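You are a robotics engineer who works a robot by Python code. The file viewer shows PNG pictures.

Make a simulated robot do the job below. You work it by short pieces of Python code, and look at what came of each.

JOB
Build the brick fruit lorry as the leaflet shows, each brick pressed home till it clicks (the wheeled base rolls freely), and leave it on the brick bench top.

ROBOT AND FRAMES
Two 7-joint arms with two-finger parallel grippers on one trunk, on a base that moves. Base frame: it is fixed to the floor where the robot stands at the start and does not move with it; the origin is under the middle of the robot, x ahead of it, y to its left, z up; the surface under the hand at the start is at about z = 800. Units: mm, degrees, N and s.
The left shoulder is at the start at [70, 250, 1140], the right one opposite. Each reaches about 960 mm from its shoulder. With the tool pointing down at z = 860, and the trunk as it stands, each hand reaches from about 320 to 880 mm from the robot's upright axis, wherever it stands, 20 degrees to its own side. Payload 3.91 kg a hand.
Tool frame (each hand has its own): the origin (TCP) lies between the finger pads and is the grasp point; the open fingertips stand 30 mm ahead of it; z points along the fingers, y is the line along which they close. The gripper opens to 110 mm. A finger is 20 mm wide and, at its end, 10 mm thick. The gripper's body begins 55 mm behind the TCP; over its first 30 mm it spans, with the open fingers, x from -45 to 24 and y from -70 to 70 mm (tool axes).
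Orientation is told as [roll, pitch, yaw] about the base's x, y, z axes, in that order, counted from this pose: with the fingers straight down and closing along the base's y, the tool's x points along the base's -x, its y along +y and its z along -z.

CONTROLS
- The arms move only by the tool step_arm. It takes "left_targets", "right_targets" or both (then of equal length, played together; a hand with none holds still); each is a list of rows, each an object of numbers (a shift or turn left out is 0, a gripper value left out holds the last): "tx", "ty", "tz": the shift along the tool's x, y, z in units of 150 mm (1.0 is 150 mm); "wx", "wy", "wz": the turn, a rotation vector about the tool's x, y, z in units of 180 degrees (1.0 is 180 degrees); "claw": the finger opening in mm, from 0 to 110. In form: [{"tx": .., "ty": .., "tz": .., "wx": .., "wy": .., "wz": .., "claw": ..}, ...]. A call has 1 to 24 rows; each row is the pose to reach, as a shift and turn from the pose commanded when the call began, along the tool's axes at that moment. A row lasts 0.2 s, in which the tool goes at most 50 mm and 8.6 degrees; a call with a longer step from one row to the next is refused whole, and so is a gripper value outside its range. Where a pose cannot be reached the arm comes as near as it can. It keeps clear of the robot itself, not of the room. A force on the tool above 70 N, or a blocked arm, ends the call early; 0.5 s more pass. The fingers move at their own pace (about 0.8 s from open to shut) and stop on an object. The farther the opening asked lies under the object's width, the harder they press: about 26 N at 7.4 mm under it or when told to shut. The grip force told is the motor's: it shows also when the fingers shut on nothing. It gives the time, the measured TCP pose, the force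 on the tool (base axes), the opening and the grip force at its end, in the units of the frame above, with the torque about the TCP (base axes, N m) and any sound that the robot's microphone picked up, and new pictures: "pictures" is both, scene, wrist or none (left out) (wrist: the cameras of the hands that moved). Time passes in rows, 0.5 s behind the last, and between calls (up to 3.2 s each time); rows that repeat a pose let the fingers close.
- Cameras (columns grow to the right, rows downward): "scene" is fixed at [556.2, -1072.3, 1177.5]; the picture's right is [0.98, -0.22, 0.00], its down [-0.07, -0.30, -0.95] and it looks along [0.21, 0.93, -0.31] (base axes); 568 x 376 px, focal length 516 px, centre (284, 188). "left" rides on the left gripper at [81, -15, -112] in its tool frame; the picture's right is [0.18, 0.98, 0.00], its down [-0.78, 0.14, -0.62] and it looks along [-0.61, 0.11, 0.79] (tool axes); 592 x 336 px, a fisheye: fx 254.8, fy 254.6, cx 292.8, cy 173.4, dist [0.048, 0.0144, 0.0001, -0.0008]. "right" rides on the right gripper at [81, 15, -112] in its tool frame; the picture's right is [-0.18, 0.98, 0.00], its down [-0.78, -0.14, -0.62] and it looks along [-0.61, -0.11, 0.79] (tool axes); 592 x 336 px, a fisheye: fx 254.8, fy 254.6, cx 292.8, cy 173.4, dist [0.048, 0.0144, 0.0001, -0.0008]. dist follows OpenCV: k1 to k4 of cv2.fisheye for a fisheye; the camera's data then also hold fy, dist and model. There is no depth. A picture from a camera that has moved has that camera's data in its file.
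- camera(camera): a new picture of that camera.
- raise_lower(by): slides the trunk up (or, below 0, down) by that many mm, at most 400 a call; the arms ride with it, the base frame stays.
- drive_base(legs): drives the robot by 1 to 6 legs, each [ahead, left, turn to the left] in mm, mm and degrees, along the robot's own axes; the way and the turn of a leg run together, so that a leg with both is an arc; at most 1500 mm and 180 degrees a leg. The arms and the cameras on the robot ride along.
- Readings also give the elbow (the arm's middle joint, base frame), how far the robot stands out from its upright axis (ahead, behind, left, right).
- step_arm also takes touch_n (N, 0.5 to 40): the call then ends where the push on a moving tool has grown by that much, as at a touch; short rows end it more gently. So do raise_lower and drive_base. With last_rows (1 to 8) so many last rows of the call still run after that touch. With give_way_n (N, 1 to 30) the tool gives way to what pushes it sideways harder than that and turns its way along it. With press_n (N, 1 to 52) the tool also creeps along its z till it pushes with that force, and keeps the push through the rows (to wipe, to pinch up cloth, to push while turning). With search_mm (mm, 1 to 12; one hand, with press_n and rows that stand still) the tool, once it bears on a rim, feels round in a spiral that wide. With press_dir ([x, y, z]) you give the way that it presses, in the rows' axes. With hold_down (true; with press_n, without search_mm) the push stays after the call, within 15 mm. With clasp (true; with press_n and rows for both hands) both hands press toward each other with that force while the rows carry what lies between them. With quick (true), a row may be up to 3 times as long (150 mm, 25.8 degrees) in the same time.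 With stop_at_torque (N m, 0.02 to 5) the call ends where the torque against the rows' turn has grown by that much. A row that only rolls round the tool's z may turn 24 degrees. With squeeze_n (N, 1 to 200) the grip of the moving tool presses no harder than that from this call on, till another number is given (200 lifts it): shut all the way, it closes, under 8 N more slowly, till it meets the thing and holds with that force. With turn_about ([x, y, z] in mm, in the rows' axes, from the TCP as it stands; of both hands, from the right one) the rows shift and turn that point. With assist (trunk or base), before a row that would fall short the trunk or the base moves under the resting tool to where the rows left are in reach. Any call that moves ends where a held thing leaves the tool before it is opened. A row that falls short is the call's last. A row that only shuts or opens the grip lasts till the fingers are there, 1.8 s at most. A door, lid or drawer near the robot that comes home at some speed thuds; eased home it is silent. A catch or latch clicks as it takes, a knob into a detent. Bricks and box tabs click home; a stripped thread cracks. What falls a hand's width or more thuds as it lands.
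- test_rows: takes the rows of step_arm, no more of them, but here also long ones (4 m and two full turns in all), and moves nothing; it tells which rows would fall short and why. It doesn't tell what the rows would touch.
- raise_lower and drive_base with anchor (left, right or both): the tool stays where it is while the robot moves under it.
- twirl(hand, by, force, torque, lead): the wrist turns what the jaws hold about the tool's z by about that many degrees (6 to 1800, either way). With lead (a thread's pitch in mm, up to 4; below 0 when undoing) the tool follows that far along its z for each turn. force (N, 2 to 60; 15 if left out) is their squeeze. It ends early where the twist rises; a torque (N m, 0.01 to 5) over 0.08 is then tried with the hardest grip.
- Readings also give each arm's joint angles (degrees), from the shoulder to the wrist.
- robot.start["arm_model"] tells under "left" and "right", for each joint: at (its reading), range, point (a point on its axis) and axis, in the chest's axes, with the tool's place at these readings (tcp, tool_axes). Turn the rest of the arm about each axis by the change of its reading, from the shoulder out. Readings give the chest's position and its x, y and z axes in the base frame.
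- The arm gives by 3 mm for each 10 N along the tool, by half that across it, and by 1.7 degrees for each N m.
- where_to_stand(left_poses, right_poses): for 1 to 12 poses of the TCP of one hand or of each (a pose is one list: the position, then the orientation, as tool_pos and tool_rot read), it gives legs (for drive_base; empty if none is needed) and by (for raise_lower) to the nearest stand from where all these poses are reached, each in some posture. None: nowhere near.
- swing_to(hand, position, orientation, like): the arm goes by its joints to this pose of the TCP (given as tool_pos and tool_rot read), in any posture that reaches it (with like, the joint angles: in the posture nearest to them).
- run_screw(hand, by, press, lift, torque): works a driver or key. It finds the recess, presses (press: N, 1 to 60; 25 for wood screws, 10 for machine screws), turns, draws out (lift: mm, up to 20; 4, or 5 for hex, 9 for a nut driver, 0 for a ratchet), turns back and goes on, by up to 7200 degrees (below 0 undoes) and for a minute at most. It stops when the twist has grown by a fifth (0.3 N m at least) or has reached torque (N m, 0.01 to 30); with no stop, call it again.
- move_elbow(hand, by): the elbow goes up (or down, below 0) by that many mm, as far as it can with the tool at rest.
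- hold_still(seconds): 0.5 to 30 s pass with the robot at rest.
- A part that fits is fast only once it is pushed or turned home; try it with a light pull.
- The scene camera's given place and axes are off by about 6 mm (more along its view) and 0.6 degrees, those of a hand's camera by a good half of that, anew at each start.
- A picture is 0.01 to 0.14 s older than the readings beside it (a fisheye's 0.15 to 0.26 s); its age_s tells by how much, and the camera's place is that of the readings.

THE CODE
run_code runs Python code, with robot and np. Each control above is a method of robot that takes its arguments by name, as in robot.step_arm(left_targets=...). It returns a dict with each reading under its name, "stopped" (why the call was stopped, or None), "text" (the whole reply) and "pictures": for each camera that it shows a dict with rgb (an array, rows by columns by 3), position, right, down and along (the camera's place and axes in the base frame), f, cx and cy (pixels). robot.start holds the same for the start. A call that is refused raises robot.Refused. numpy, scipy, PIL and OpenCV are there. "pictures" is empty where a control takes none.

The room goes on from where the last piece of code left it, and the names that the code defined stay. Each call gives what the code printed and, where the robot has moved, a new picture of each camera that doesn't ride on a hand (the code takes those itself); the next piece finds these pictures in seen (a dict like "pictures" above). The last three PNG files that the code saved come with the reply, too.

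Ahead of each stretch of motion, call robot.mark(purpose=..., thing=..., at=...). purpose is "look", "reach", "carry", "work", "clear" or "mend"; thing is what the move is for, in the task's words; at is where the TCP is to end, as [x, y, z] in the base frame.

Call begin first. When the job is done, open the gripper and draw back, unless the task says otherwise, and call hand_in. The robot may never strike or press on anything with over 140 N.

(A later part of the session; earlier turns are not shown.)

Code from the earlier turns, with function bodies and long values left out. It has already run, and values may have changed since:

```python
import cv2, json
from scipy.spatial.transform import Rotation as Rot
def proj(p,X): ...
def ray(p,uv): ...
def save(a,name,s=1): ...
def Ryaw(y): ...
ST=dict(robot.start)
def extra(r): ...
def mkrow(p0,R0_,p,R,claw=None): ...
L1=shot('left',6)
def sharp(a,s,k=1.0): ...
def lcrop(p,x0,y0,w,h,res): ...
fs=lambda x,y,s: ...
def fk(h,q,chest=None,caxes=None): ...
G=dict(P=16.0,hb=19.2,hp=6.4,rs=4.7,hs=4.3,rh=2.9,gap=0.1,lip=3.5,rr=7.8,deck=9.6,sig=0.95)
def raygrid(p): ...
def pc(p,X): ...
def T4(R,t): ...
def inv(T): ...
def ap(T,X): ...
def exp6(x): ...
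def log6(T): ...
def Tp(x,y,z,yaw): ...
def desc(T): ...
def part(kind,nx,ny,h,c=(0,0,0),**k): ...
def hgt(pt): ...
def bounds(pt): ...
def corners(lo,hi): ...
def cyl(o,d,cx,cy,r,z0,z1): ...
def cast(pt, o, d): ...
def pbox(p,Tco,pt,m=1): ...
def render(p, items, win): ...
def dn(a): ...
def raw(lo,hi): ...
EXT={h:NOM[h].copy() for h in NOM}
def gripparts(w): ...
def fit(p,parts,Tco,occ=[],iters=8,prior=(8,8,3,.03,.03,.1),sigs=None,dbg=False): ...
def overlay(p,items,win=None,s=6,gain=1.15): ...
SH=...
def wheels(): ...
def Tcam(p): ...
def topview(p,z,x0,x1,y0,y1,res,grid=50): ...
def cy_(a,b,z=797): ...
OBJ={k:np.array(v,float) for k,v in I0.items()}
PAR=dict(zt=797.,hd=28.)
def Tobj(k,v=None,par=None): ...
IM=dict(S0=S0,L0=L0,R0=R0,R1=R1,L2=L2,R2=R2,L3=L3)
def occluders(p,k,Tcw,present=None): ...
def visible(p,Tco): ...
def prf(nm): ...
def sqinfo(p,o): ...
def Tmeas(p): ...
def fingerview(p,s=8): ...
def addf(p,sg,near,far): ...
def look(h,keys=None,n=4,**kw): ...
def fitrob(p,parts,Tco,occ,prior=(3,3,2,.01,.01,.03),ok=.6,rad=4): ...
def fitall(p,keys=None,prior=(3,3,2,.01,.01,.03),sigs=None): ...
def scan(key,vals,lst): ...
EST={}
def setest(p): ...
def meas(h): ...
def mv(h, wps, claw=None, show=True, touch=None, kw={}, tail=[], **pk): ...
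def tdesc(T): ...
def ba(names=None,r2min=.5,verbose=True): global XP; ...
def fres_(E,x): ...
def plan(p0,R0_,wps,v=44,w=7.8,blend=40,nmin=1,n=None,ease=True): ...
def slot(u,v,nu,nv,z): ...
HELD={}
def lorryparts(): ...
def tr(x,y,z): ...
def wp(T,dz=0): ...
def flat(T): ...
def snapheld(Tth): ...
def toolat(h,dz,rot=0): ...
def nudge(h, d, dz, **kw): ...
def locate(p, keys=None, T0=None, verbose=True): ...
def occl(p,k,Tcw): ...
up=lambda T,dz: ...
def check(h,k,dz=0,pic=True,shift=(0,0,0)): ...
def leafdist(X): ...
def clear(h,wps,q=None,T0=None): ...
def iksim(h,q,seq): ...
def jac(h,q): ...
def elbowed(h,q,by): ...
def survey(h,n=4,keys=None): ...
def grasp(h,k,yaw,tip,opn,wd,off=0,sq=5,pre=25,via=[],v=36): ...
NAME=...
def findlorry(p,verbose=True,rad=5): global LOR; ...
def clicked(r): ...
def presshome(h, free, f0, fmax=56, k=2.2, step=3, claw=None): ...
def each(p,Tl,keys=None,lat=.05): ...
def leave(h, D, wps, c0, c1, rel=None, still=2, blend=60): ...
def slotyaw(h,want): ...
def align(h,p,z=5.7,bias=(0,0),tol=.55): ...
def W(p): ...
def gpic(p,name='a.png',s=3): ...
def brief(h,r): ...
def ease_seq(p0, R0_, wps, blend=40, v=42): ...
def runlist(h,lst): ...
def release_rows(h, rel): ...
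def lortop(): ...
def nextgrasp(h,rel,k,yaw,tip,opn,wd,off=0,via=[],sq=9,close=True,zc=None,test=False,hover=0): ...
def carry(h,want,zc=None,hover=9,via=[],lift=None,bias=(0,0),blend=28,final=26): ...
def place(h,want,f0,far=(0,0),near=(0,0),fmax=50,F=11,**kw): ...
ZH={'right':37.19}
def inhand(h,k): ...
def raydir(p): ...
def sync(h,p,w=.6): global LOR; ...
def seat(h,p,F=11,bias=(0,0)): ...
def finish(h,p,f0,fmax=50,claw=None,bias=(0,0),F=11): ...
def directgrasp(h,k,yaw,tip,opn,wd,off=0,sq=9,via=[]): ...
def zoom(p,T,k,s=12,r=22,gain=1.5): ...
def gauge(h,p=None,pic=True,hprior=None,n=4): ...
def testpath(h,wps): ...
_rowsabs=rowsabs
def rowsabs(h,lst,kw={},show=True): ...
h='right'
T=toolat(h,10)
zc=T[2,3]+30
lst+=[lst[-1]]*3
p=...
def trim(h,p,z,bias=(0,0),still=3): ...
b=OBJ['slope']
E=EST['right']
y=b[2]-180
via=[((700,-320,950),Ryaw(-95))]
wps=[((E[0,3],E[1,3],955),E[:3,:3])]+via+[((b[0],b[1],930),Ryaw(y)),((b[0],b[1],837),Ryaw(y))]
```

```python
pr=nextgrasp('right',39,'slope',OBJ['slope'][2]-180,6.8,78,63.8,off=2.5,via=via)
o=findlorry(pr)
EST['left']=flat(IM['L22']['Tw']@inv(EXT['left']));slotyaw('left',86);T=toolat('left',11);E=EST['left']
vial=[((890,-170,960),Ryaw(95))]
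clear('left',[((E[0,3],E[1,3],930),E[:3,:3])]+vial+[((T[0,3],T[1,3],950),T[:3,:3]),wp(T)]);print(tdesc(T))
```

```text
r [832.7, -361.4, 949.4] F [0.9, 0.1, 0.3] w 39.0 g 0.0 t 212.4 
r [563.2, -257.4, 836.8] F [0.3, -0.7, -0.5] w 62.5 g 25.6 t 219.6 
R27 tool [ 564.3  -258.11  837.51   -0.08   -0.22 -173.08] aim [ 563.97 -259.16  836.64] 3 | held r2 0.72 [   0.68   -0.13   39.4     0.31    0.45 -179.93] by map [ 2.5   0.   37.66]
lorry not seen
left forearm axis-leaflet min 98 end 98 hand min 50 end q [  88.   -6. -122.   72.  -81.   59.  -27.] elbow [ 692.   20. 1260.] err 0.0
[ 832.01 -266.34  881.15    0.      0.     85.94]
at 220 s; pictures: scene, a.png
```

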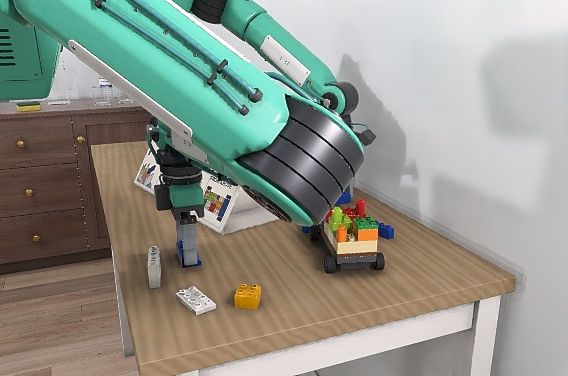

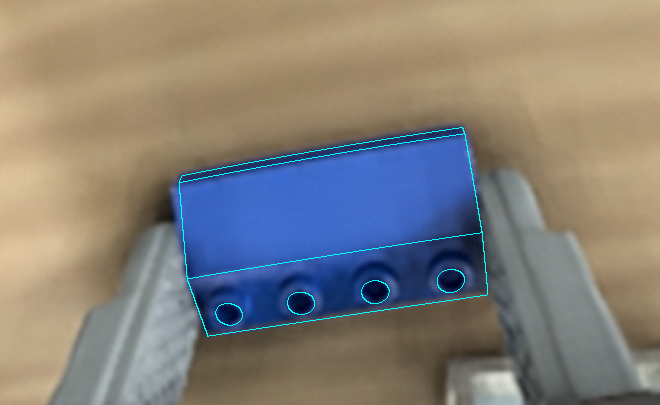

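```python
p=carry('left',86,hover=11,bias=(4.5,0),via=vial,lift=930,blend=40)
if min(p['r2'])>.5 and np.abs(p['d'][:2]-(4.5,0)).max()<5:
    p=align('left',p,bias=(.3,0),z=6.2)
```

```text
l [832.2, -261.7, 881.7] F [0.9, -0.6, -0.2] w 62.5 g 25.6 t 223.3 
blue24: r2 0.56/0.68 held [-0.91 -0.06 38.36] | off [ 3.93  0.05 11.64  0.08  0.24  0.53]
   lorry [ 829.2  -296.68  831.52   85.47] n 3 z by map 11.33 => off [ 4.04  0.07 11.46  0.53]
l [833.5, -264.6, 875.7] F [0.2, -0.4, -0.2] w 62.5 g 25.6 t 224.4 
blue24: r2 0.58/0.64 held [-1.18 -0.07 38.3 ] | off [ 0.65 -0.27  6.11  0.1  -0.57  0.19]
   lorry [ 829.69 -296.34  830.37   85.54] n 3 z by map 4.58 => off [ 1.21 -0.17  5.19  0.19]
l [833.8, -266.2, 876.9] F [-0.6, -0.9, 0.4] w 62.5 g 25.9 t 225.5 
blue24: r2 0.62/0.66 held [-1.14 -0.13 38.23] | off [ 0.85 -0.28  6.88  0.15 -0.54 -0.35]
   lorry [ 829.56 -296.88  830.32   85.53] n 3 z by map 5.2 => off [ 1.46 -0.18  5.87 -0.35]
l [831.1, -265.3, 878.5] F [-0.3, 0.1, 0.4] w 62.5 g 25.4 t 226.6 
blue24: r2 0.60/0.65 held [-1.13 -0.11 38.26] | off [ 0.45  0.54  7.7   0.14 -0.45  0.04]
   lorry [ 828.97 -297.8   831.92   85.47] n 3 z by map 7.66 => off [0.46 0.55 7.68 0.04]
at 227 s; pictures: scene, b.png
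```

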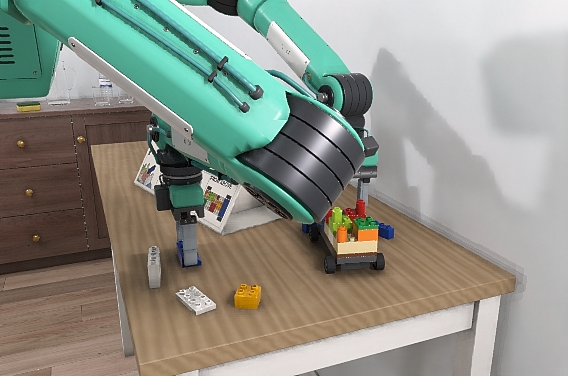

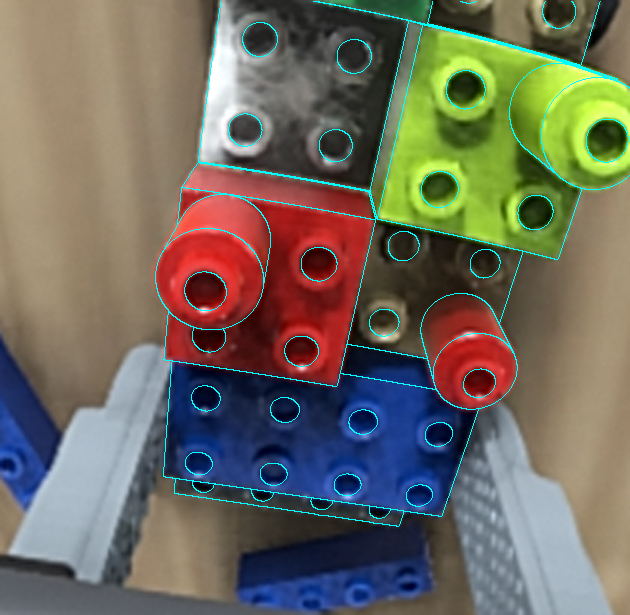

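```python
ok,p=finish('left',p,25,bias=(.55,0))
```

```text
l [833.0, -267.0, 873.2] F [-2.5, 0.1, 13.4] w 62.5 g 25.9 t 228.1 
blue24: r2 0.63/0.63 held [-1.2  -0.04 38.42] | off [ 0.57 -0.02  2.61  0.13 -0.27  0.25]
l [832.1, -267.1, 869.7] F [-3.4, 0.1, 21.3] w 62.5 g 25.8 t 228.9 
  >> heard: click
blue24: r2 0.63/0.63 held [-1.25 -0.06 38.34] | off [ 0.57  0.05 -0.45  0.15 -0.23  0.48]
CLICK
at 229 s; pictures: scene
```

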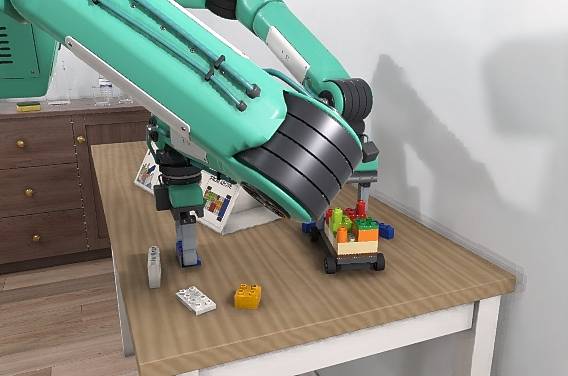

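```python
lst,Eu=release_rows('left',72)
wps=[((Eu[0,3],Eu[1,3],960),Eu[:3,:3]),((890,-140,1060),Eu[:3,:3]),((860,80,1150),Eu[:3,:3])]
clear('left',wps,T0=Eu)
robot.mark(purpose='clear',thing=NAME['blue24'],at=[860,80,1150])
runlist('left',lst+[(T4(R,p_),72) for p_,R in plan(Eu[:3,3],Eu[:3,:3],wps,blend=50)])
q=IM['R27'];Tth=HELD['right'][1].copy();Tth[2,3]=37.66;Tth[0,3]=1.5
for lip in(3.5,5,6.4,8):
    G['lip']=lip;o=fit(q,SH['slope'],inv(EXT['right'])@Tth,[],prior=(2,1,2,.005,.005,.01),sigs=[1,0,0,0,0]);print(lip,round(o['r2'],3),tdesc(EXT['right']@o['T']))
save(sharp(q['rgb'],1)[70:140,230:345]*1.3,'a.png',8)
```

```text
left forearm axis-leaflet min 95 end 313 hand min 52 end q [ 112.   37. -115.   89.  -72.   79.  -57.] elbow [ 559.  287. 1402.] err 0.0
l [860.1, 79.3, 1151.7] F [0.3, -0.8, -0.4] w 72.4 g 0.1 t 233.9 
3.5 0.725 [   0.14   -0.28   40.57    0.03   -0.03 -179.78]
5 0.789 [   0.96   -0.17   39.53    0.12   -0.37 -179.94]
6.4 0.817 [  1.88  -0.09  38.18   0.21  -0.2  179.97]
8 0.778 [   2.62    0.13   37.18    0.26    0.18 -179.95]
at 234 s; pictures: scene, a.png
```

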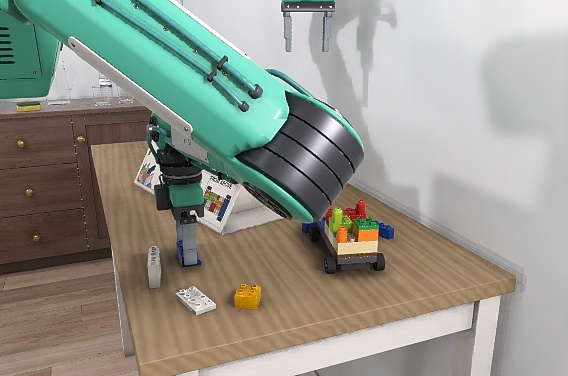

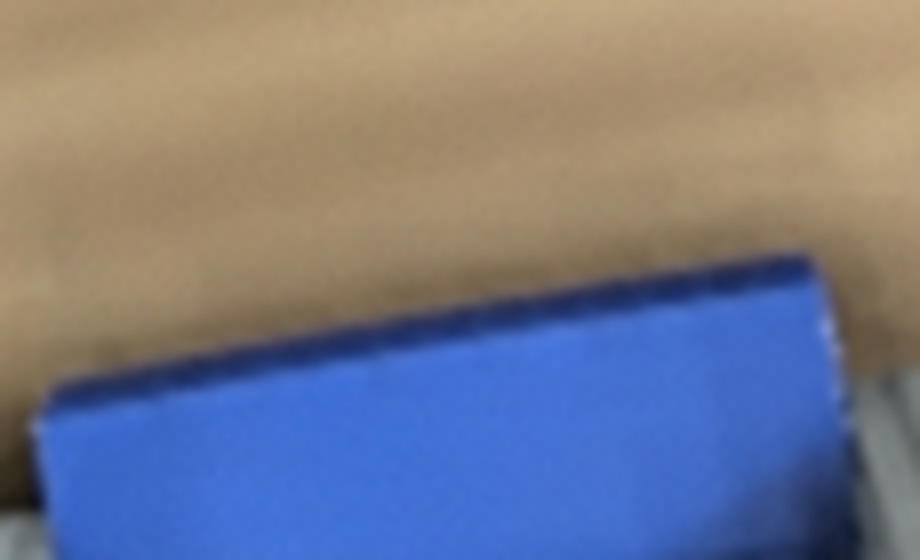

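```python
G['lip']=6.4;HELD['right'][1][0,3]=2.15;HELD['right'][1][2,3]=37.66;ZH['right']=37.66
EST['right']=flat(IM['R27']['Tw']@inv(EXT['right']));LOR=Tp(829.3,-297.8,831.9,85.7)
slotyaw('right',-94);T=toolat('right',10);E=EST['right']
via=[((720,-270,925),Ryaw(-120))]
clear('right',[((E[0,3],E[1,3],900),E[:3,:3])]+via+[((T[0,3],T[1,3]+10,925),T[:3,:3]),wp(T)]);print(tdesc(T))
```

```text
right forearm axis-leaflet min 150 end 152 hand min 43 end q [  72.   26.  -98.   92. -107.   75.   -8.] elbow [ 741. -580. 1173.] err 0.0
[ 833.94 -236.12  879.56    0.      0.    -94.3 ]
at 234 s; pictures: none, as the robot has not moved
```

```python
via=[((720,-280,922),Ryaw(-120))]
p=carry('right',-94,hover=10,bias=(4.5,0),via=via,lift=895,zc=918,blend=35)
save(np.asarray(p['rgb'])*1.2,'a.png',2)
```

```text
r [834.3, -230.8, 879.8] F [-0.4, 0.6, -0.3] w 62.5 g 25.4 t 238.0 
slope: r2 0.76/0.63 held [ 2.3  -0.15 37.57] | off [ 5.46  0.65  9.57  0.36 -0.57 -0.39]
   lorry [ 829.28 -299.36  832.48   85.85] n 3 z by map 10.12 => off [ 5.65  0.61  9.9  -0.39]
at 238 s; pictures: scene, b.png, a.png
```

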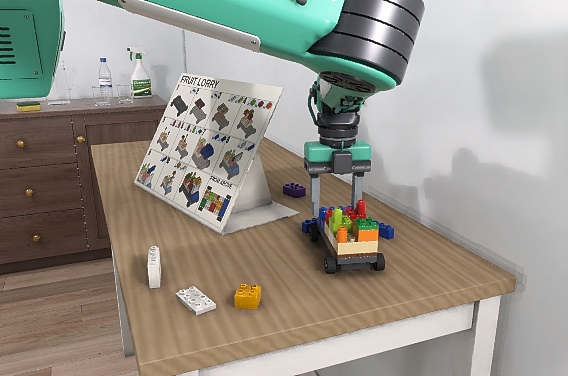

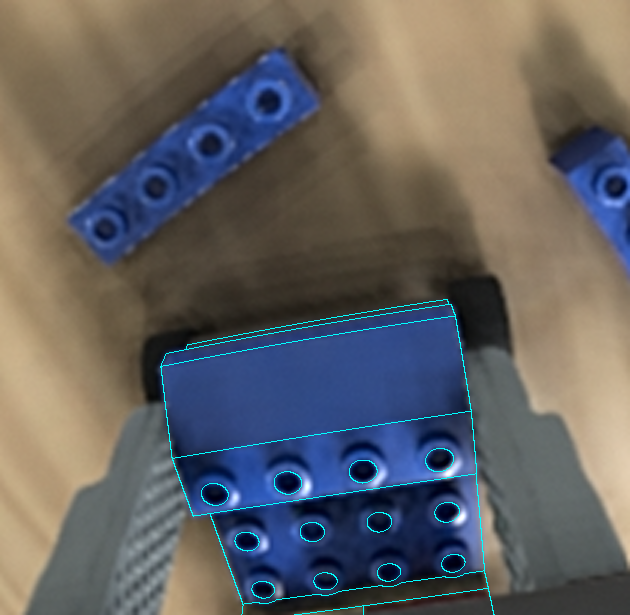

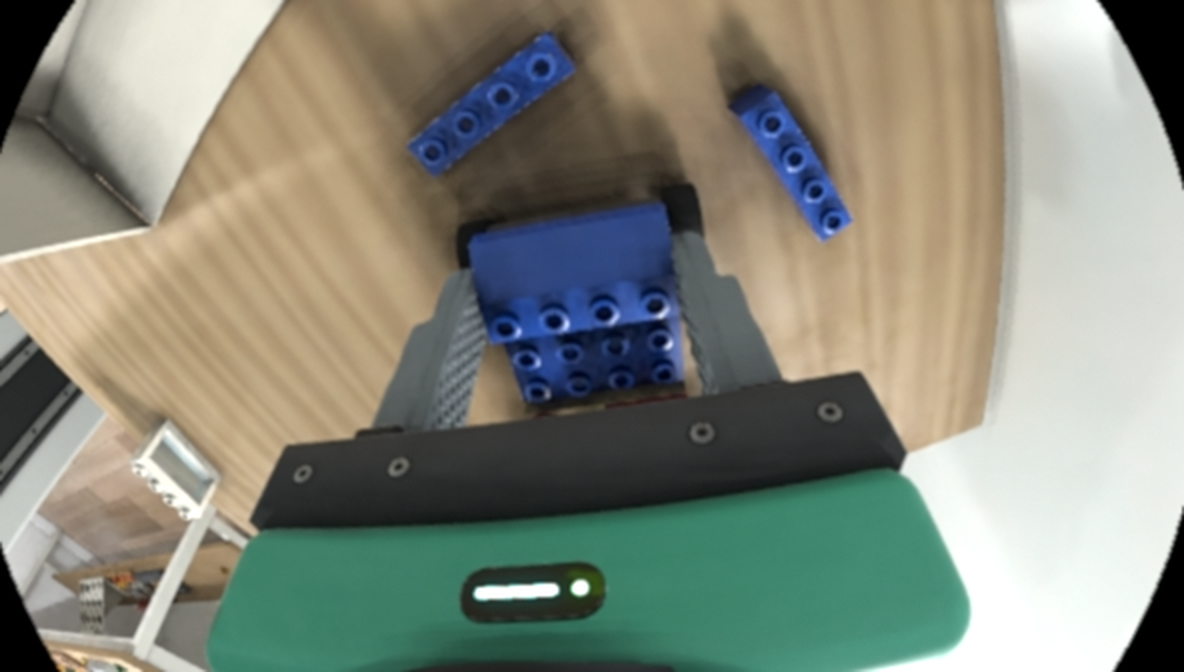

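```python
p=align('right',p,bias=(.25,0),z=6.2)
if np.abs(p['d'][:2]).max()<1 and min(p['r2'])>.5: ok,p=finish('right',p,24,bias=(.1,0))
```

```text
r [833.3, -235.7, 874.5] F [-0.3, 0.0, -1.3] w 62.5 g 25.5 t 239.1 
slope: r2 0.76/0.62 held [ 2.02 -0.2  37.65] | off [ 0.16  0.79  4.53  0.65  0.25 -0.08]
   lorry [ 829.42 -299.29  832.46   85.94] n 3 z by map 5.27 => off [ 0.42  0.73  4.97 -0.08]
r [835.4, -235.0, 873.3] F [-0.5, 0.8, 10.7] w 62.5 g 25.7 t 240.6 
slope: r2 0.75/0.64 held [ 2.16 -0.15 37.55] | off [ 0.58 -0.4   3.37  0.42  0.07  0.22]
r [835.7, -234.7, 872.3] F [-1.6, -0.4, 29.3] w 62.9 g 26.4 t 241.5 
r [834.9, -235.1, 871.2] F [-3.8, 0.2, 33.0] w 62.9 g 25.7 t 242.3 
r [835.0, -234.6, 871.1] F [-4.3, 0.9, 37.5] w 62.9 g 25.6 t 242.9 
r [835.4, -232.5, 871.2] F [-4.2, 0.7, 46.0] w 62.9 g 26.2 t 243.6 
r [835.4, -232.0, 871.2] F [-3.4, 0.9, 50.2] w 62.9 g 25.1 t 244.3 
slope: r2 0.76/0.66 held [ 1.78 -0.35 35.84] | off [ 0.71 -0.27  3.04  0.64  0.48  0.3 ]
NO CLICK
at 244 s; pictures: scene
```

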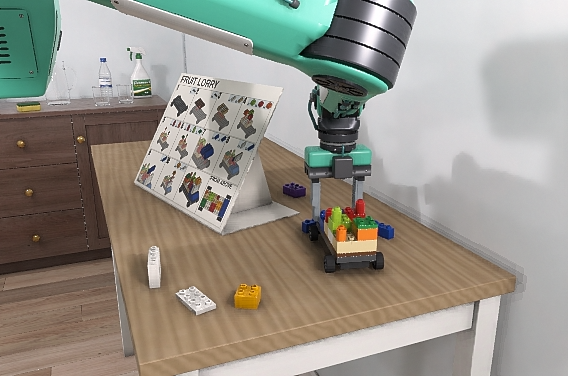

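```python
robot.mark(purpose='mend',thing=NAME['slope'],at=[834,-236,873])
E=EST['right'].copy();D=50.2/2.2+1.8;print(tdesc(E))
rowsabs('right',[(up(E,D*s),None) for s in(.25,.5,.7,.85,.95,1,1,1)])
HELD['right'][1][2,3]=35.7
p=gauge('right',hprior=(2,1,2,.02,.02,.02),pic=False,n=8);Tw=locate(p);print(desc(Tw@p['Tl']),tdesc(EXT['right']@p['Th']))
c=pc(p,p['Th'][:3,3]).astype(int);q=dict(p);q['rgb']=255*(p['rgb']/255)**.65
save(overlay(q,[(p['Th'],SH['slope'][0])]+[(p['Tl'],x) for x in lorryparts()],win=(c[0]-70,c[1]-50,c[0]+70,c[1]+80),s=9,gain=1.1),'a.png')
```

```text
[ 833.97 -237.7   846.51    0.      0.    -93.86]
r [833.7, -235.9, 870.3] F [-0.8, 0.5, 0.0] w 62.9 g 25.7 t 246.1 
slope: r2 0.75/0.63 held [ 1.86 -0.37 35.31] | off [0.88 1.22 4.18 1.04 1.64 0.21]
tool [ 833.14 -236.9   871.86   -0.15   -0.09  -93.79] reading [ 833.7 -235.9  870.3] ['window', 'blue1a', 'blue1b']
[ 829.09 -299.85  832.37   -0.08    0.     85.64] [   1.86   -0.37   35.31   -0.81    1.54 -179.64]
at 246 s; pictures: scene, a.png
```

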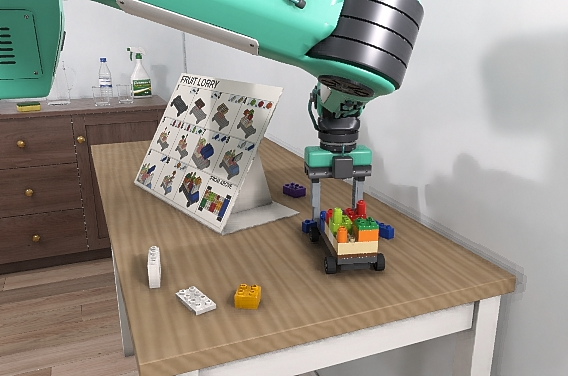

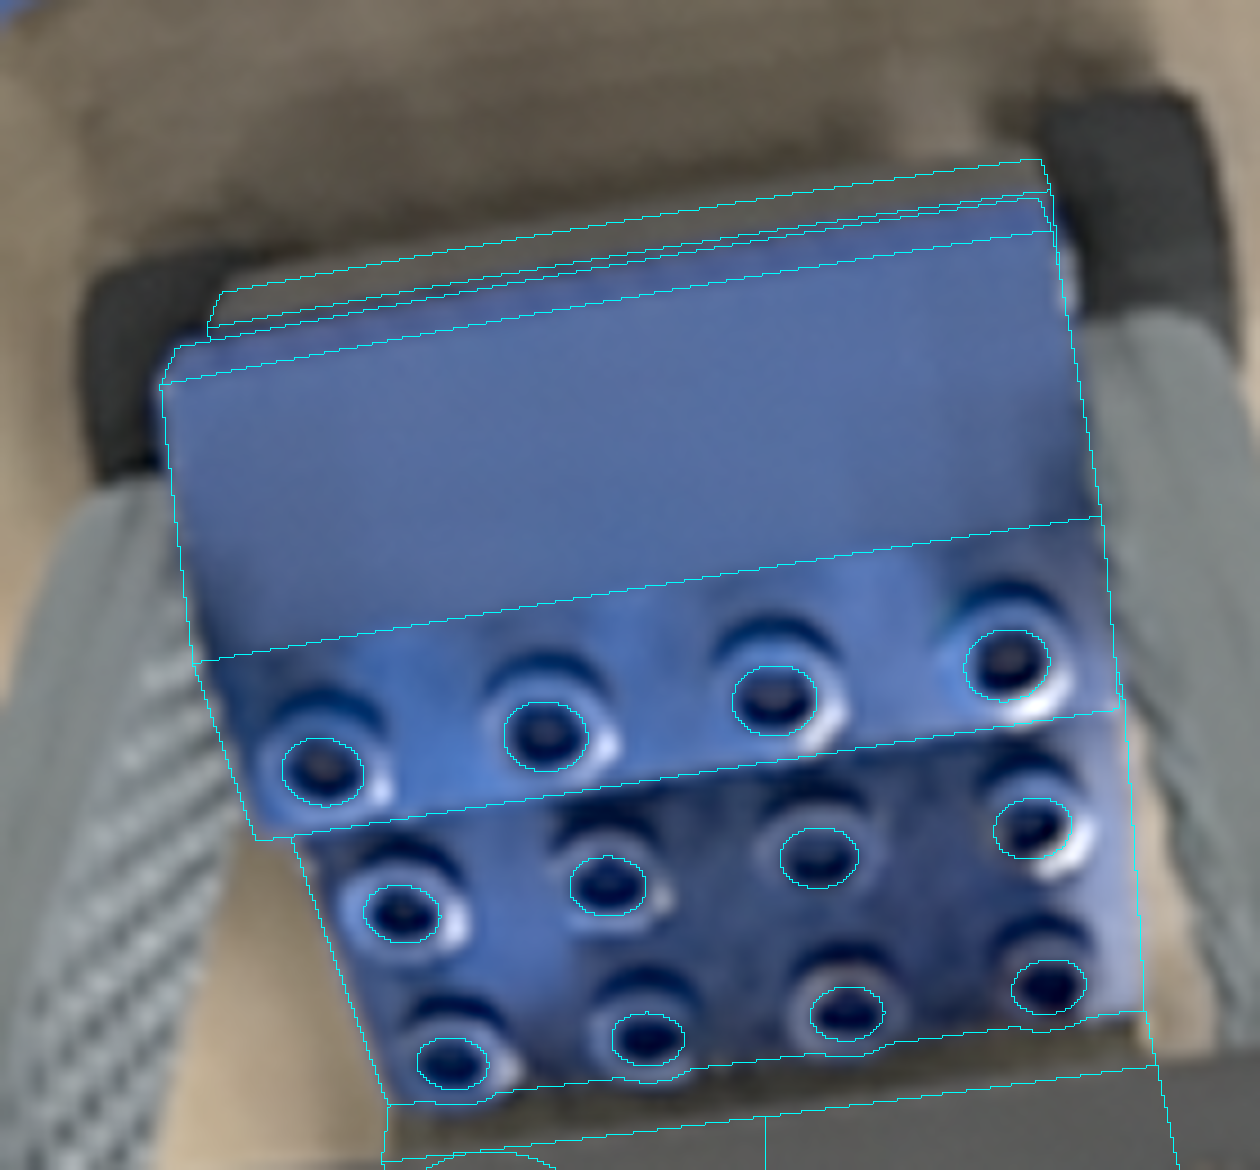

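```python
Tt=Tw@inv(EXT['right']);EST['right']=T4(EST['right'][:3,:3],Tt[:3,3]);d_=desc(Tw@p['Tl']);LOR=Tp(d_[0],d_[1],831.9,d_[5])
HELD['right']=('slope',EXT['right']@p['Th']);ZH['right']=35.3
B=EST['right']@HELD['right'][1];c=B[:3,3];Rl=LOR[:3,:3]
M=tr(*(c+Rl@[-1.1,-1.0,1.6]))@T4(Rl@Rot.from_euler('xyz',[-.5,-1.1,-.15],degrees=True).as_matrix()@Rl.T,[0,0,0])@tr(*-c)
T=M@EST['right']
rowsabs('right',[(up(EST['right'],1.2),None),(T,None),(T,None),(T,None),(T,None)])
p=gauge('right',hprior=(2,1,1,.01,.01,.02),pic=False,n=8);sync('right',p,w=.3)
```

```text
r [835.6, -237.9, 874.1] F [0.2, -0.1, 0.4] w 62.9 g 26.0 t 247.4 
slope: r2 0.78/0.67 held [ 2.25 -0.23 34.86] | off [ 0.25 -1.57  6.26  0.28  0.45  0.21]
   lorry [ 829.1  -300.2   832.23   85.71] n 3 z by map 6.32 => off [ 0.26 -1.57  6.28  0.21]
at 247 s; pictures: scene
```

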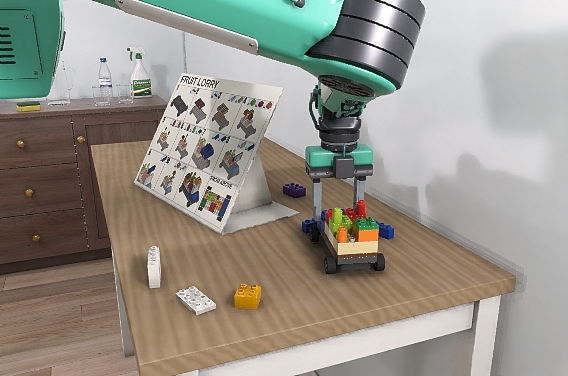

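```python
HELD['right']=('slope',EXT['right']@p['Th']);ZH['right']=35.0
trim('right',p,5.6,bias=(-.05,0),still=4)
p=gauge('right',hprior=(2,1,1,.01,.01,.02),pic=False,n=6);sync('right',p,w=.3)
```

```text
r [834.4, -238.0, 872.9] F [-0.2, -0.4, 0.0] w 62.6 g 26.1 t 248.7 
slope: r2 0.80/0.63 held [ 2.39 -0.14 34.73] | off [ 0.09 -0.47  6.25  0.05  0.24 -0.18]
   lorry [ 829.1  -300.34  832.17   85.81] n 3 z by map 6.26 => off [ 0.09 -0.47  6.25 -0.18]
at 249 s; pictures: scene
```

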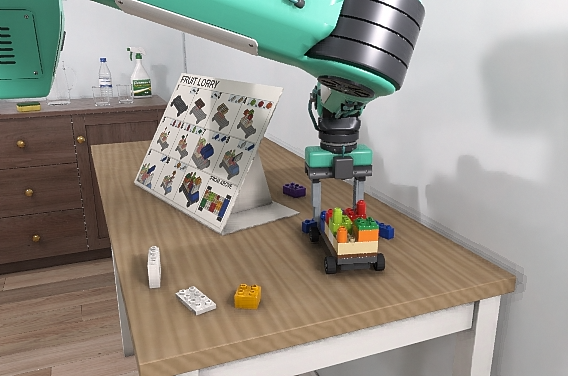

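```python
HELD['right']=('slope',EXT['right']@p['Th'])
p=seat('right',p,F=12,bias=(-.35,0));Tw=locate(p);print(p['d'])
```

```text
r [833.9, -238.2, 870.0] F [0.8, 0.0, 12.1] w 62.6 g 25.9 t 250.2 
slope: r2 0.76/0.64 held [ 2.08 -0.11 34.81] | off [-0.37  0.13  3.43  0.1   0.69 -0.08]
tool [ 833.52 -239.18  870.27    0.36    1.01  -94.27] reading [ 833.9 -238.2  870. ] ['window', 'blue1a', 'blue1b']
[-0.37  0.13  3.44  0.1   0.69 -0.08]
at 250 s; pictures: scene
```

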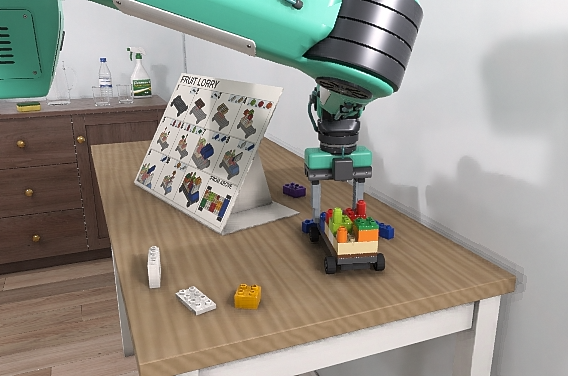

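```python
ok,D=presshome('right',3.0,12,fmax=30);p=gauge('right',hprior=(2,1,1,.01,.01,.02));print(ok)
```

```text
r [833.9, -236.5, 867.4] F [-3.0, 0.7, 23.7] w 62.6 g 25.9 t 251.1 
  >> heard: click
slope: r2 0.74/0.68 held [ 2.08 -0.14 34.88] | off [-0.81  0.32  0.49  0.37  0.49 -0.29]
True
at 251 s; pictures: scene, a.png
```

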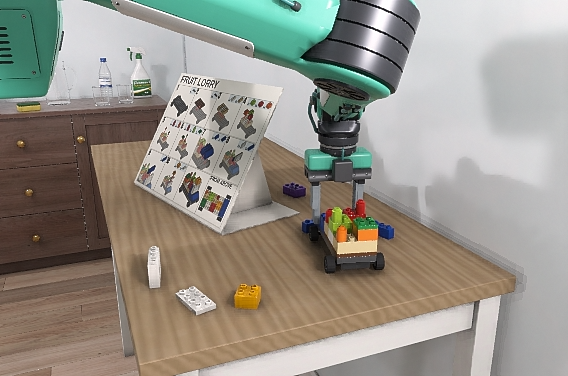

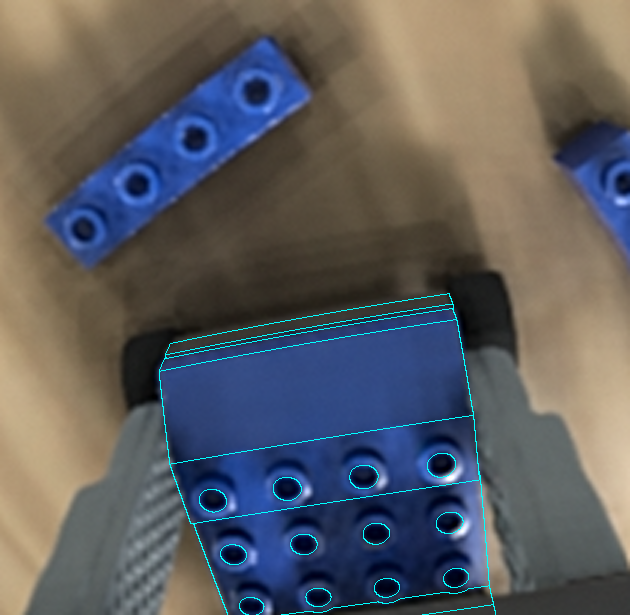

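```python
b=OBJ['blue1b'];print(b)
EST['right']=EST['right'].copy()
nextgrasp('right',72,'blue1b',b[2]-180,7,77,63.8,off=-5,zc=893,test=True)
T_=T4(Ryaw(b[2]-180),[b[0]-1.7,b[1]+4.7,897]);print([round(float(leafdist(ap(T_,x))[0])) for x in([81,15,-112],[81,15,-140],[60,0,-150],[0,0,-190],[0,-56,-100],[24,-56,-110])])
```

```text
[ 816.28 -176.29  110.54]
right forearm axis-leaflet min 86 end 90 hand min 12 end q [  70.   16. -101.   84. -108.   72.  -29.] elbow [ 743. -514. 1150.] err 0.0
[57, 43, 34, 89, 80, 57]
at 251 s; pictures: none, as the robot has not moved
```

```python
Sw=W(IM['S0']);Tt=IM['R20']['Tw']@inv(EXT['right'])
def onplane(uv,y):
    d=ray(Sw,uv);o=Sw['position'];n=Tt[:3,1];P0=ap(Tt,[0,y,0]);return ap(inv(Tt),o+d*((P0-o)@n)/(d@n))
print([onplane(uv,15).round(0).tolist() for uv in[(111,218),(127,202),(141,216),(125,232),(136,196),(160,197)]])
CB=np.array([[x,y,z] for x,z in[(113,-125),(95,-147),(78,-128),(97,-108),(85,-155),(55,-152)] for y in(-7,37)],float)
for yaw,z in[(b[2]-180,837),(b[2]-180,870),(b[2]-180,897),(-80,897),(-94,897)]:
    T_=T4(Ryaw(yaw),[b[0]-1.7,b[1]+4.7,z]);print(round(yaw),z,leafdist(ap(T_,CB)).min().round(0))
```

```text
[[105.0, 15.0, -124.0], [85.0, 15.0, -143.0], [70.0, 15.0, -124.0], [91.0, 15.0, -105.0], [74.0, 15.0, -150.0], [46.0, 15.0, -147.0]]
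-69 837 47.0
-69 870 30.0
-69 897 17.0
-80 897 31.0
-94 897 50.0
at 251 s; pictures: none, as the robot has not moved
```

```python
h='right';k='blue1b';lst,Eu=release_rows(h,72);R=Ryaw(b[2]-180);tgt=np.array([b[0],b[1],PAR['zt']+37])-R@[-5,0,0]
robot.mark(purpose='clear',thing=NAME['slope'],at=[Eu[0,3],Eu[1,3],897])
wps=[((Eu[0,3],Eu[1,3],900),Ryaw(-94)),((tgt[0]+2,tgt[1]-4,895),Ryaw(-92)),((tgt[0],tgt[1],860),R),(tgt,R)]
seq=ease_seq(Eu[:3,3],Eu[:3,:3],wps,blend=14,v=28);print(min(leafdist(ap(T4(R_,p_),CB)).min() for p_,R_ in seq),[p_.round(0).tolist() for p_,R_ in seq])
rows=[(T4(R_,p_),72 if i<2 else 77) for i,(p_,R_) in enumerate(seq)]
runlist(h,lst+rows[:2]);robot.mark(purpose='reach',thing=NAME[k],at=tgt.tolist());T=rows[-1][0]
runlist(h,rows[2:]+[(T,77)]+[(T,54.8)]*3);p=inhand(h,k)
```

```text
37.000329560243976 [[834.0, -240.0, 878.0], [832.0, -235.0, 897.0], [826.0, -211.0, 898.0], [819.0, -186.0, 896.0], [816.0, -175.0, 887.0], [815.0, -173.0, 877.0], [815.0, -172.0, 866.0], [815.0, -172.0, 853.0], [815.0, -172.0, 842.0], [815.0, -172.0, 840.0], [815.0, -172.0, 838.0], [815.0, -172.0, 837.0]]
r [831.9, -234.3, 897.4] F [-0.4, -0.2, -0.5] w 72.6 g 0.0 t 253.2 
r [814.5, -172.5, 835.5] F [-0.7, 0.4, 0.3] w 62.6 g 21.2 t 256.8 
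R28 tool [ 814.08 -172.41  835.74   -0.31   -0.1   -69.77] aim [ 814.53 -171.61  836.85] 1 | held r2 0.77 [  -5.44   -0.1    36.12    0.01    0.24 -179.78] by map [-5.    0.   35.89]
at 257 s; pictures: scene, a.png
```

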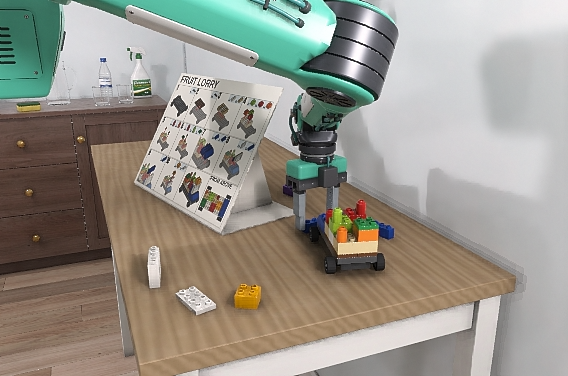

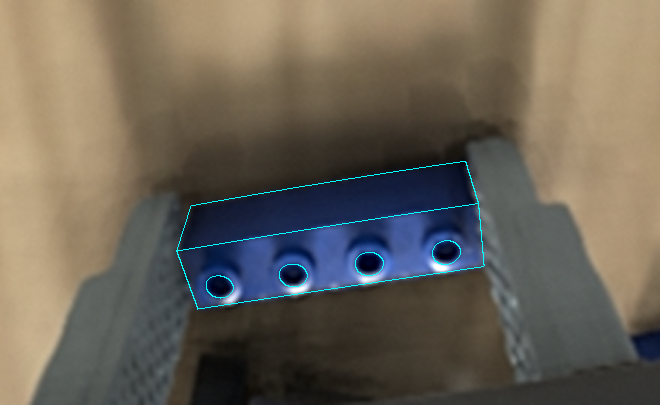

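```python
def carrypath(h,want,pre,hover,bias,v=32,blend=16):
    slotyaw(h,want);k,Tth=HELD[h];T=tr(*(LOR[:3,:2]@bias))@toolat(h,hover);E=EST[h]
    seq=ease_seq(E[:3,3],E[:3,:3],pre(T)+[wp(T)],blend=blend,v=v);print('leaflet',round(min(leafdist(ap(T4(R_,p_),CB)).min() for p_,R_ in seq)),len(seq))
    robot.mark(purpose='carry',thing=NAME[k],at=toolat(h,0)[:3,3].tolist())
    lst=[(T4(R,p_),None) for p_,R in seq];runlist(h,lst+[lst[-1]]*3);p=gauge(h,pic=False);gpic(p,'b.png');sync(h,p);return p
LOR=Tp(829.1,-300.3,831.9,85.8);E=EST['right']
p=carrypath('right',-94,lambda T:[((E[0,3],E[1,3],856),E[:3,:3]),((E[0,3]+2,E[1,3]-3,905),Ryaw(-92)),wp(T,16)],10,(4.5,0))
```

```text
leaflet 37 12
r [831.6, -266.2, 898.1] F [0.3, -0.6, -1.0] w 62.6 g 20.8 t 259.9 
blue1b: r2 0.70/0.69 held [-5.41 -0.13 36.32] | off [ 3.78  0.12 10.35 -0.03  0.5   0.27]
   lorry [ 829.4  -299.67  831.41   85.52] n 2 z by map 10.6 => off [ 3.88  0.1  10.5   0.27]
at 260 s; pictures: scene, b.png
```

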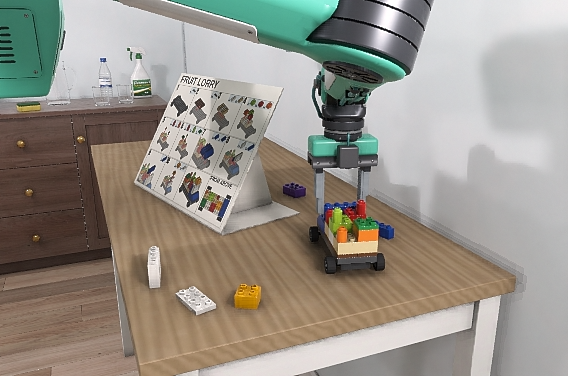

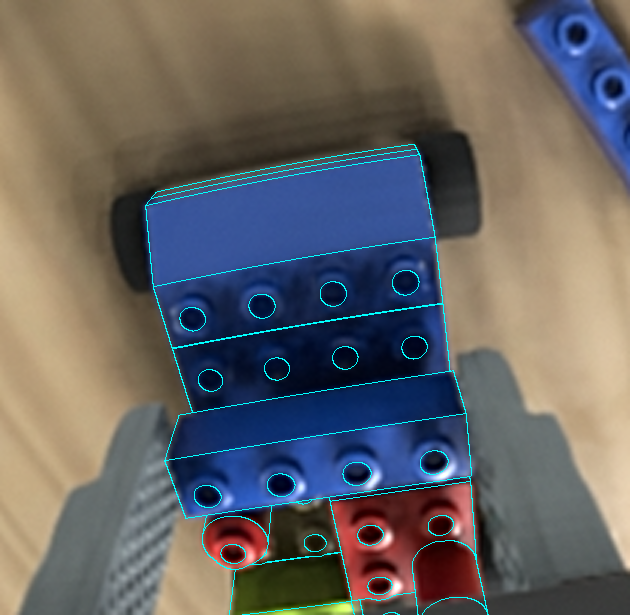

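```python
trim('right',p,6.2,bias=(-.3,0));p=gauge('right',pic=False);sync('right',p)
if np.abs(p['d'][:2]).max()>.8: trim('right',p,6.0,bias=(-.1,0));p=gauge('right',pic=False);sync('right',p)
if np.abs(p['d'][:2]).max()<.8: p=seat('right',p,F=8,bias=(-.3,0));print(p['d'])
```

```text
r [832.0, -270.0, 894.2] F [-0.2, 1.0, -0.4] w 62.6 g 20.9 t 261.0 
blue1b: r2 0.72/0.73 held [-5.43 -0.14 36.36] | off [ 0.74  0.08  6.11  0.02  0.39 -0.21]
   lorry [ 829.55 -299.65  831.48   85.58] n 2 z by map 6.42 => off [ 0.86  0.06  6.29 -0.21]
r [831.9, -271.0, 892.9] F [-0.2, -0.6, -0.6] w 62.6 g 20.8 t 262.1 
blue1b: r2 0.73/0.75 held [-5.39 -0.14 36.41] | off [-0.09 -0.43  5.58 -0.15  0.26 -0.13]
   lorry [ 829.38 -300.57  831.2    85.44] n 2 z by map 5.65 => off [-0.06 -0.43  5.62 -0.13]
r [830.6, -270.3, 889.7] F [0.5, -1.6, 6.9] w 62.6 g 20.9 t 263.6 
blue1b: r2 0.73/0.74 held [-5.48 -0.16 36.42] | off [ 0.12  0.11  3.08  0.15  0.19 -0.51]
[ 0.15  0.1   3.12  0.15  0.19 -0.51]
at 264 s; pictures: scene
```

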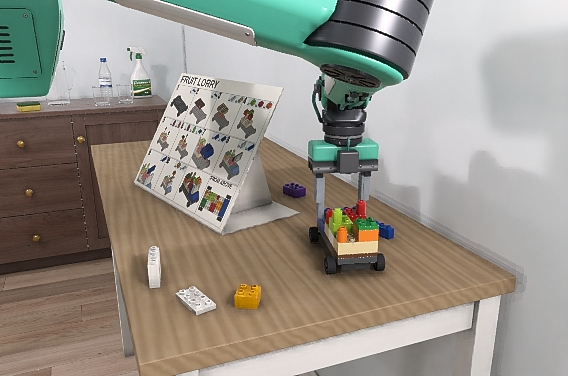

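```python
ok,D=presshome('right',2.8,7.5,fmax=24);p=gauge('right',pic=False);print(ok);Tw=locate(p);print(desc(Tw@p['Tl']))
b=OBJ['window'];print(b)
for nm in('R2','R9','R26'):
    q=IM[nm];c=proj(W(q),[b[0],b[1],820]).astype(int);print(nm,c)
ims=[]
for nm,r_ in(('R2',32),('R9',40)):
    q=IM[nm];c=proj(W(q),[b[0],b[1],820]).astype(int);ims.append(cv2.resize(sharp(q['rgb'],1)[c[1]-r_:c[1]+r_,c[0]-r_:c[0]+r_],(560,560),interpolation=cv2.INTER_CUBIC))
save(np.hstack(ims+[cv2.resize(lcrop(L1,345,128,45,45,.08),(560,560))]),'a.png')
```

```text
r [830.9, -269.8, 887.0] F [-0.6, 0.7, 13.1] w 62.6 g 21.2 t 264.4 
  >> heard: click
blue1b: r2 0.70/0.71 held [-5.6  -0.14 36.32] | off [-0.06  0.11  0.04  0.53  0.5  -0.56]
True
tool [ 831.81 -270.79  887.11   -0.34   -0.11  -94.39] reading [ 830.9 -269.8  887. ] ['window', 'blue1a']
[ 829.49 -300.22  831.44   -0.17   -0.28   85.93]
[ 511.83 -317.05   -0.21]
R2 [146 132]
R9 [112 229]
R26 [179 204]
at 265 s; pictures: scene, a.png
```

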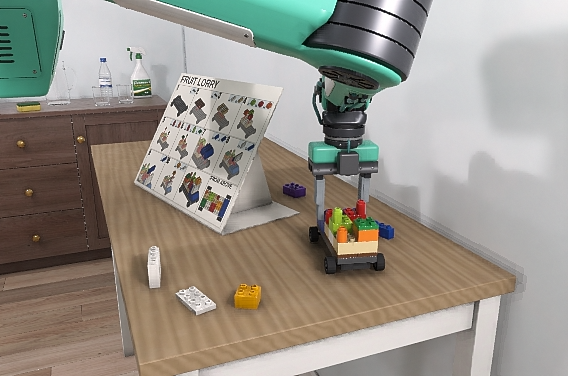

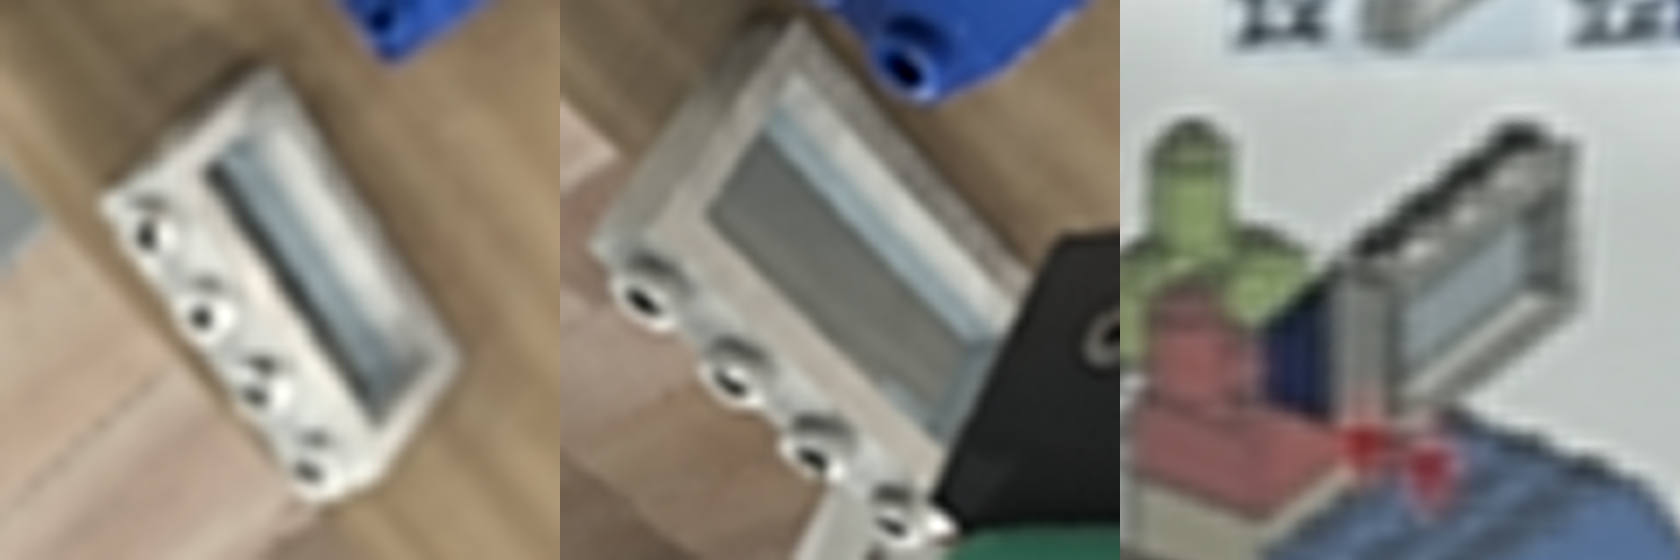

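```python
d_=desc(Tw@p['Tl']);LOR=Tp(d_[0],d_[1],831.9,85.8)
b=OBJ['window'];y=b[2]-180;E=EST['right'];via=[((720,-310,930),Ryaw(-125))]
wps=[((E[0,3],E[1,3],935),E[:3,:3])]+via+[((b[0]+4.5,b[1],920),Ryaw(y)),((b[0]+4.5,b[1],844),Ryaw(y))]
testpath('right',wps);clear('right',wps);print(min(leafdist(ap(T4(R_,p_),CB)).min() for p_,R_ in plan(E[:3,3],E[:3,:3],wps)))
```

```text
12 every row is in reach
right forearm axis-leaflet min 184 end 276 hand min 80 end q [  47.   38. -103.  135. -142.   88.  111.] elbow [ 639. -666. 1060.] err 0.0
84.8051531604023
at 265 s; pictures: scene
```

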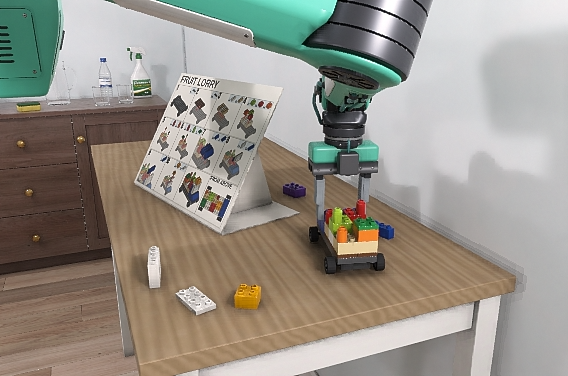

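```python
via=[((700,-310,950),Ryaw(-130))]
p=nextgrasp('right',72,'window',y,14,78,63.8,off=-4.5,via=via)
```

```text
r [831.0, -270.7, 937.1] F [-0.1, 0.6, -0.7] w 71.8 g 0.1 t 266.5 
r [530.3, -313.1, 942.4] F [-0.4, -0.8, -0.7] w 77.6 g 0.0 t 269.3 
  >> right hand out of reach, approached as far as the arm can: row 12 (row 12: joint 4 at its end (1 is at the shoulder); short by 12.0 mm and 3.0 degrees)
Traceback (most recent call last):
  File "code107", line 2, in <module>
    p=nextgrasp('right',72,'window',y,14,78,63.8,off=-4.5,via=via)
  File "code59", line 55, in nextgrasp
    runlist(h,rows)
    ~~~~~~~^^^^^^^^
  File "code59", line 32, in runlist
    r=rowsabs(h,lst)
  File "code86", line 7, in rowsabs
    raise RuntimeError('short')
RuntimeError: short
at 269 s; pictures: scene
```

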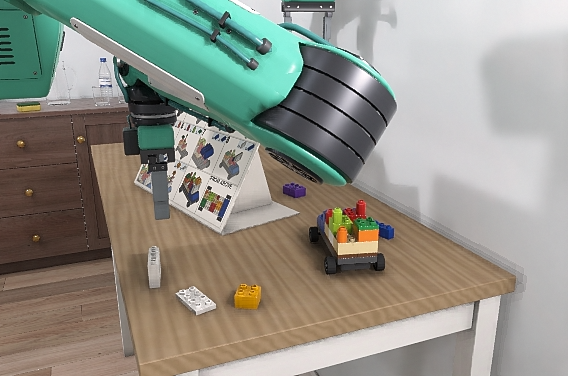

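```python
print(ST['right_joint angles'],ST['right_tool_rot']);EST['right']=meas('right');E=EST['right']
R=Ryaw(y);tgt=np.array([b[0],b[1],PAR['zt']+44])-R@[-4.5,0,0]
wps=[((tgt[0]+3,tgt[1],895),R),(tgt+[0,0,30],R),(tgt,R)]
seq=ease_seq(E[:3,3],E[:3,:3],wps,blend=15,v=28)
r=robot.test_rows(right_targets=[mkrow(E[:3,3],E[:3,:3],p_,R_) for p_,R_ in seq]);print(r['text'])
if 'every row' in r['text']:
    rows=[(T4(R_,p_),78) for p_,R_ in seq];T=rows[-1][0];runlist('right',rows+[(T,78)]+[(T,54.8)]*3);p=inhand('right','window')
```

```text
[57.3, 35.7, -97.0, 144.2, -126.6, 96.6, 114.1] [0.1, -0.3, -176.9]
every row is in reach
r [517.2, -317.1, 844.4] F [-0.3, -1.1, -0.4] w 62.8 g 21.5 t 272.0 
R29 tool [ 516.71 -316.69  845.55   -0.09    0.09 -179.97] aim [ 516.33 -317.07  843.85] 1 | held r2 0.78 [  -4.88   -0.14   45.82    0.12    0.12 -179.53] by map [-4.5   0.   45.71]
at 272 s; pictures: scene, a.png
```

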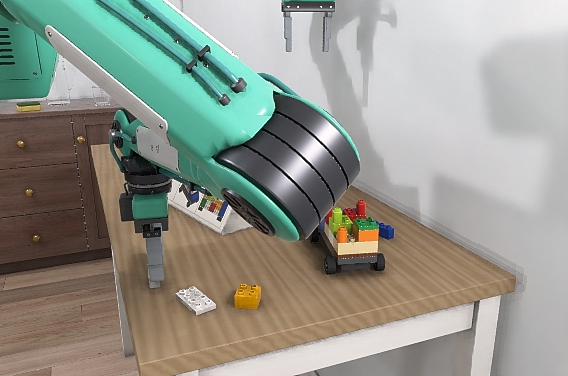

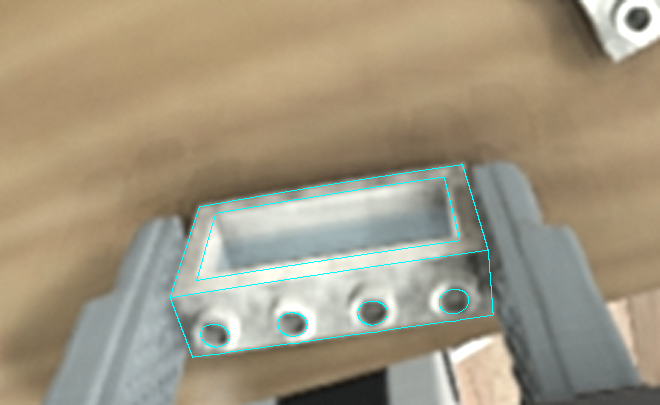

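```python
E=EST['right'];slotyaw('right',-94);T=tr(*(LOR[:3,:2]@(4.5,0)))@toolat('right',10)
pre=lambda T:[((E[0,3]+2,E[1,3],880),E[:3,:3]),((700,-290,938),Ryaw(-120)),wp(T,32)]
testpath('right',pre(T)+[wp(T)]);print(min(leafdist(ap(T4(R_,p_),CB)).min() for p_,R_ in plan(E[:3,3],E[:3,:3],pre(T),v=15,w=3)))
p=carrypath('right',-94,pre,10,(4.5,0),v=40,blend=24)
```

```text
11 every row is in reach
65.1375118504886
leaflet 65 18
r [834.2, -252.7, 904.2] F [-0.2, 1.0, -0.1] w 62.8 g 21.0 t 276.3 
window: r2 0.85/0.70 held [-4.32 -0.26 45.43] | off [ 3.34 -0.91  7.94 -0.03  0.42 -0.5 ]
   lorry [ 829.4  -300.11  831.93   85.86] n 1 z by map 8.18 => off [ 3.43 -0.93  8.08 -0.5 ]
at 276 s; pictures: scene, b.png
```

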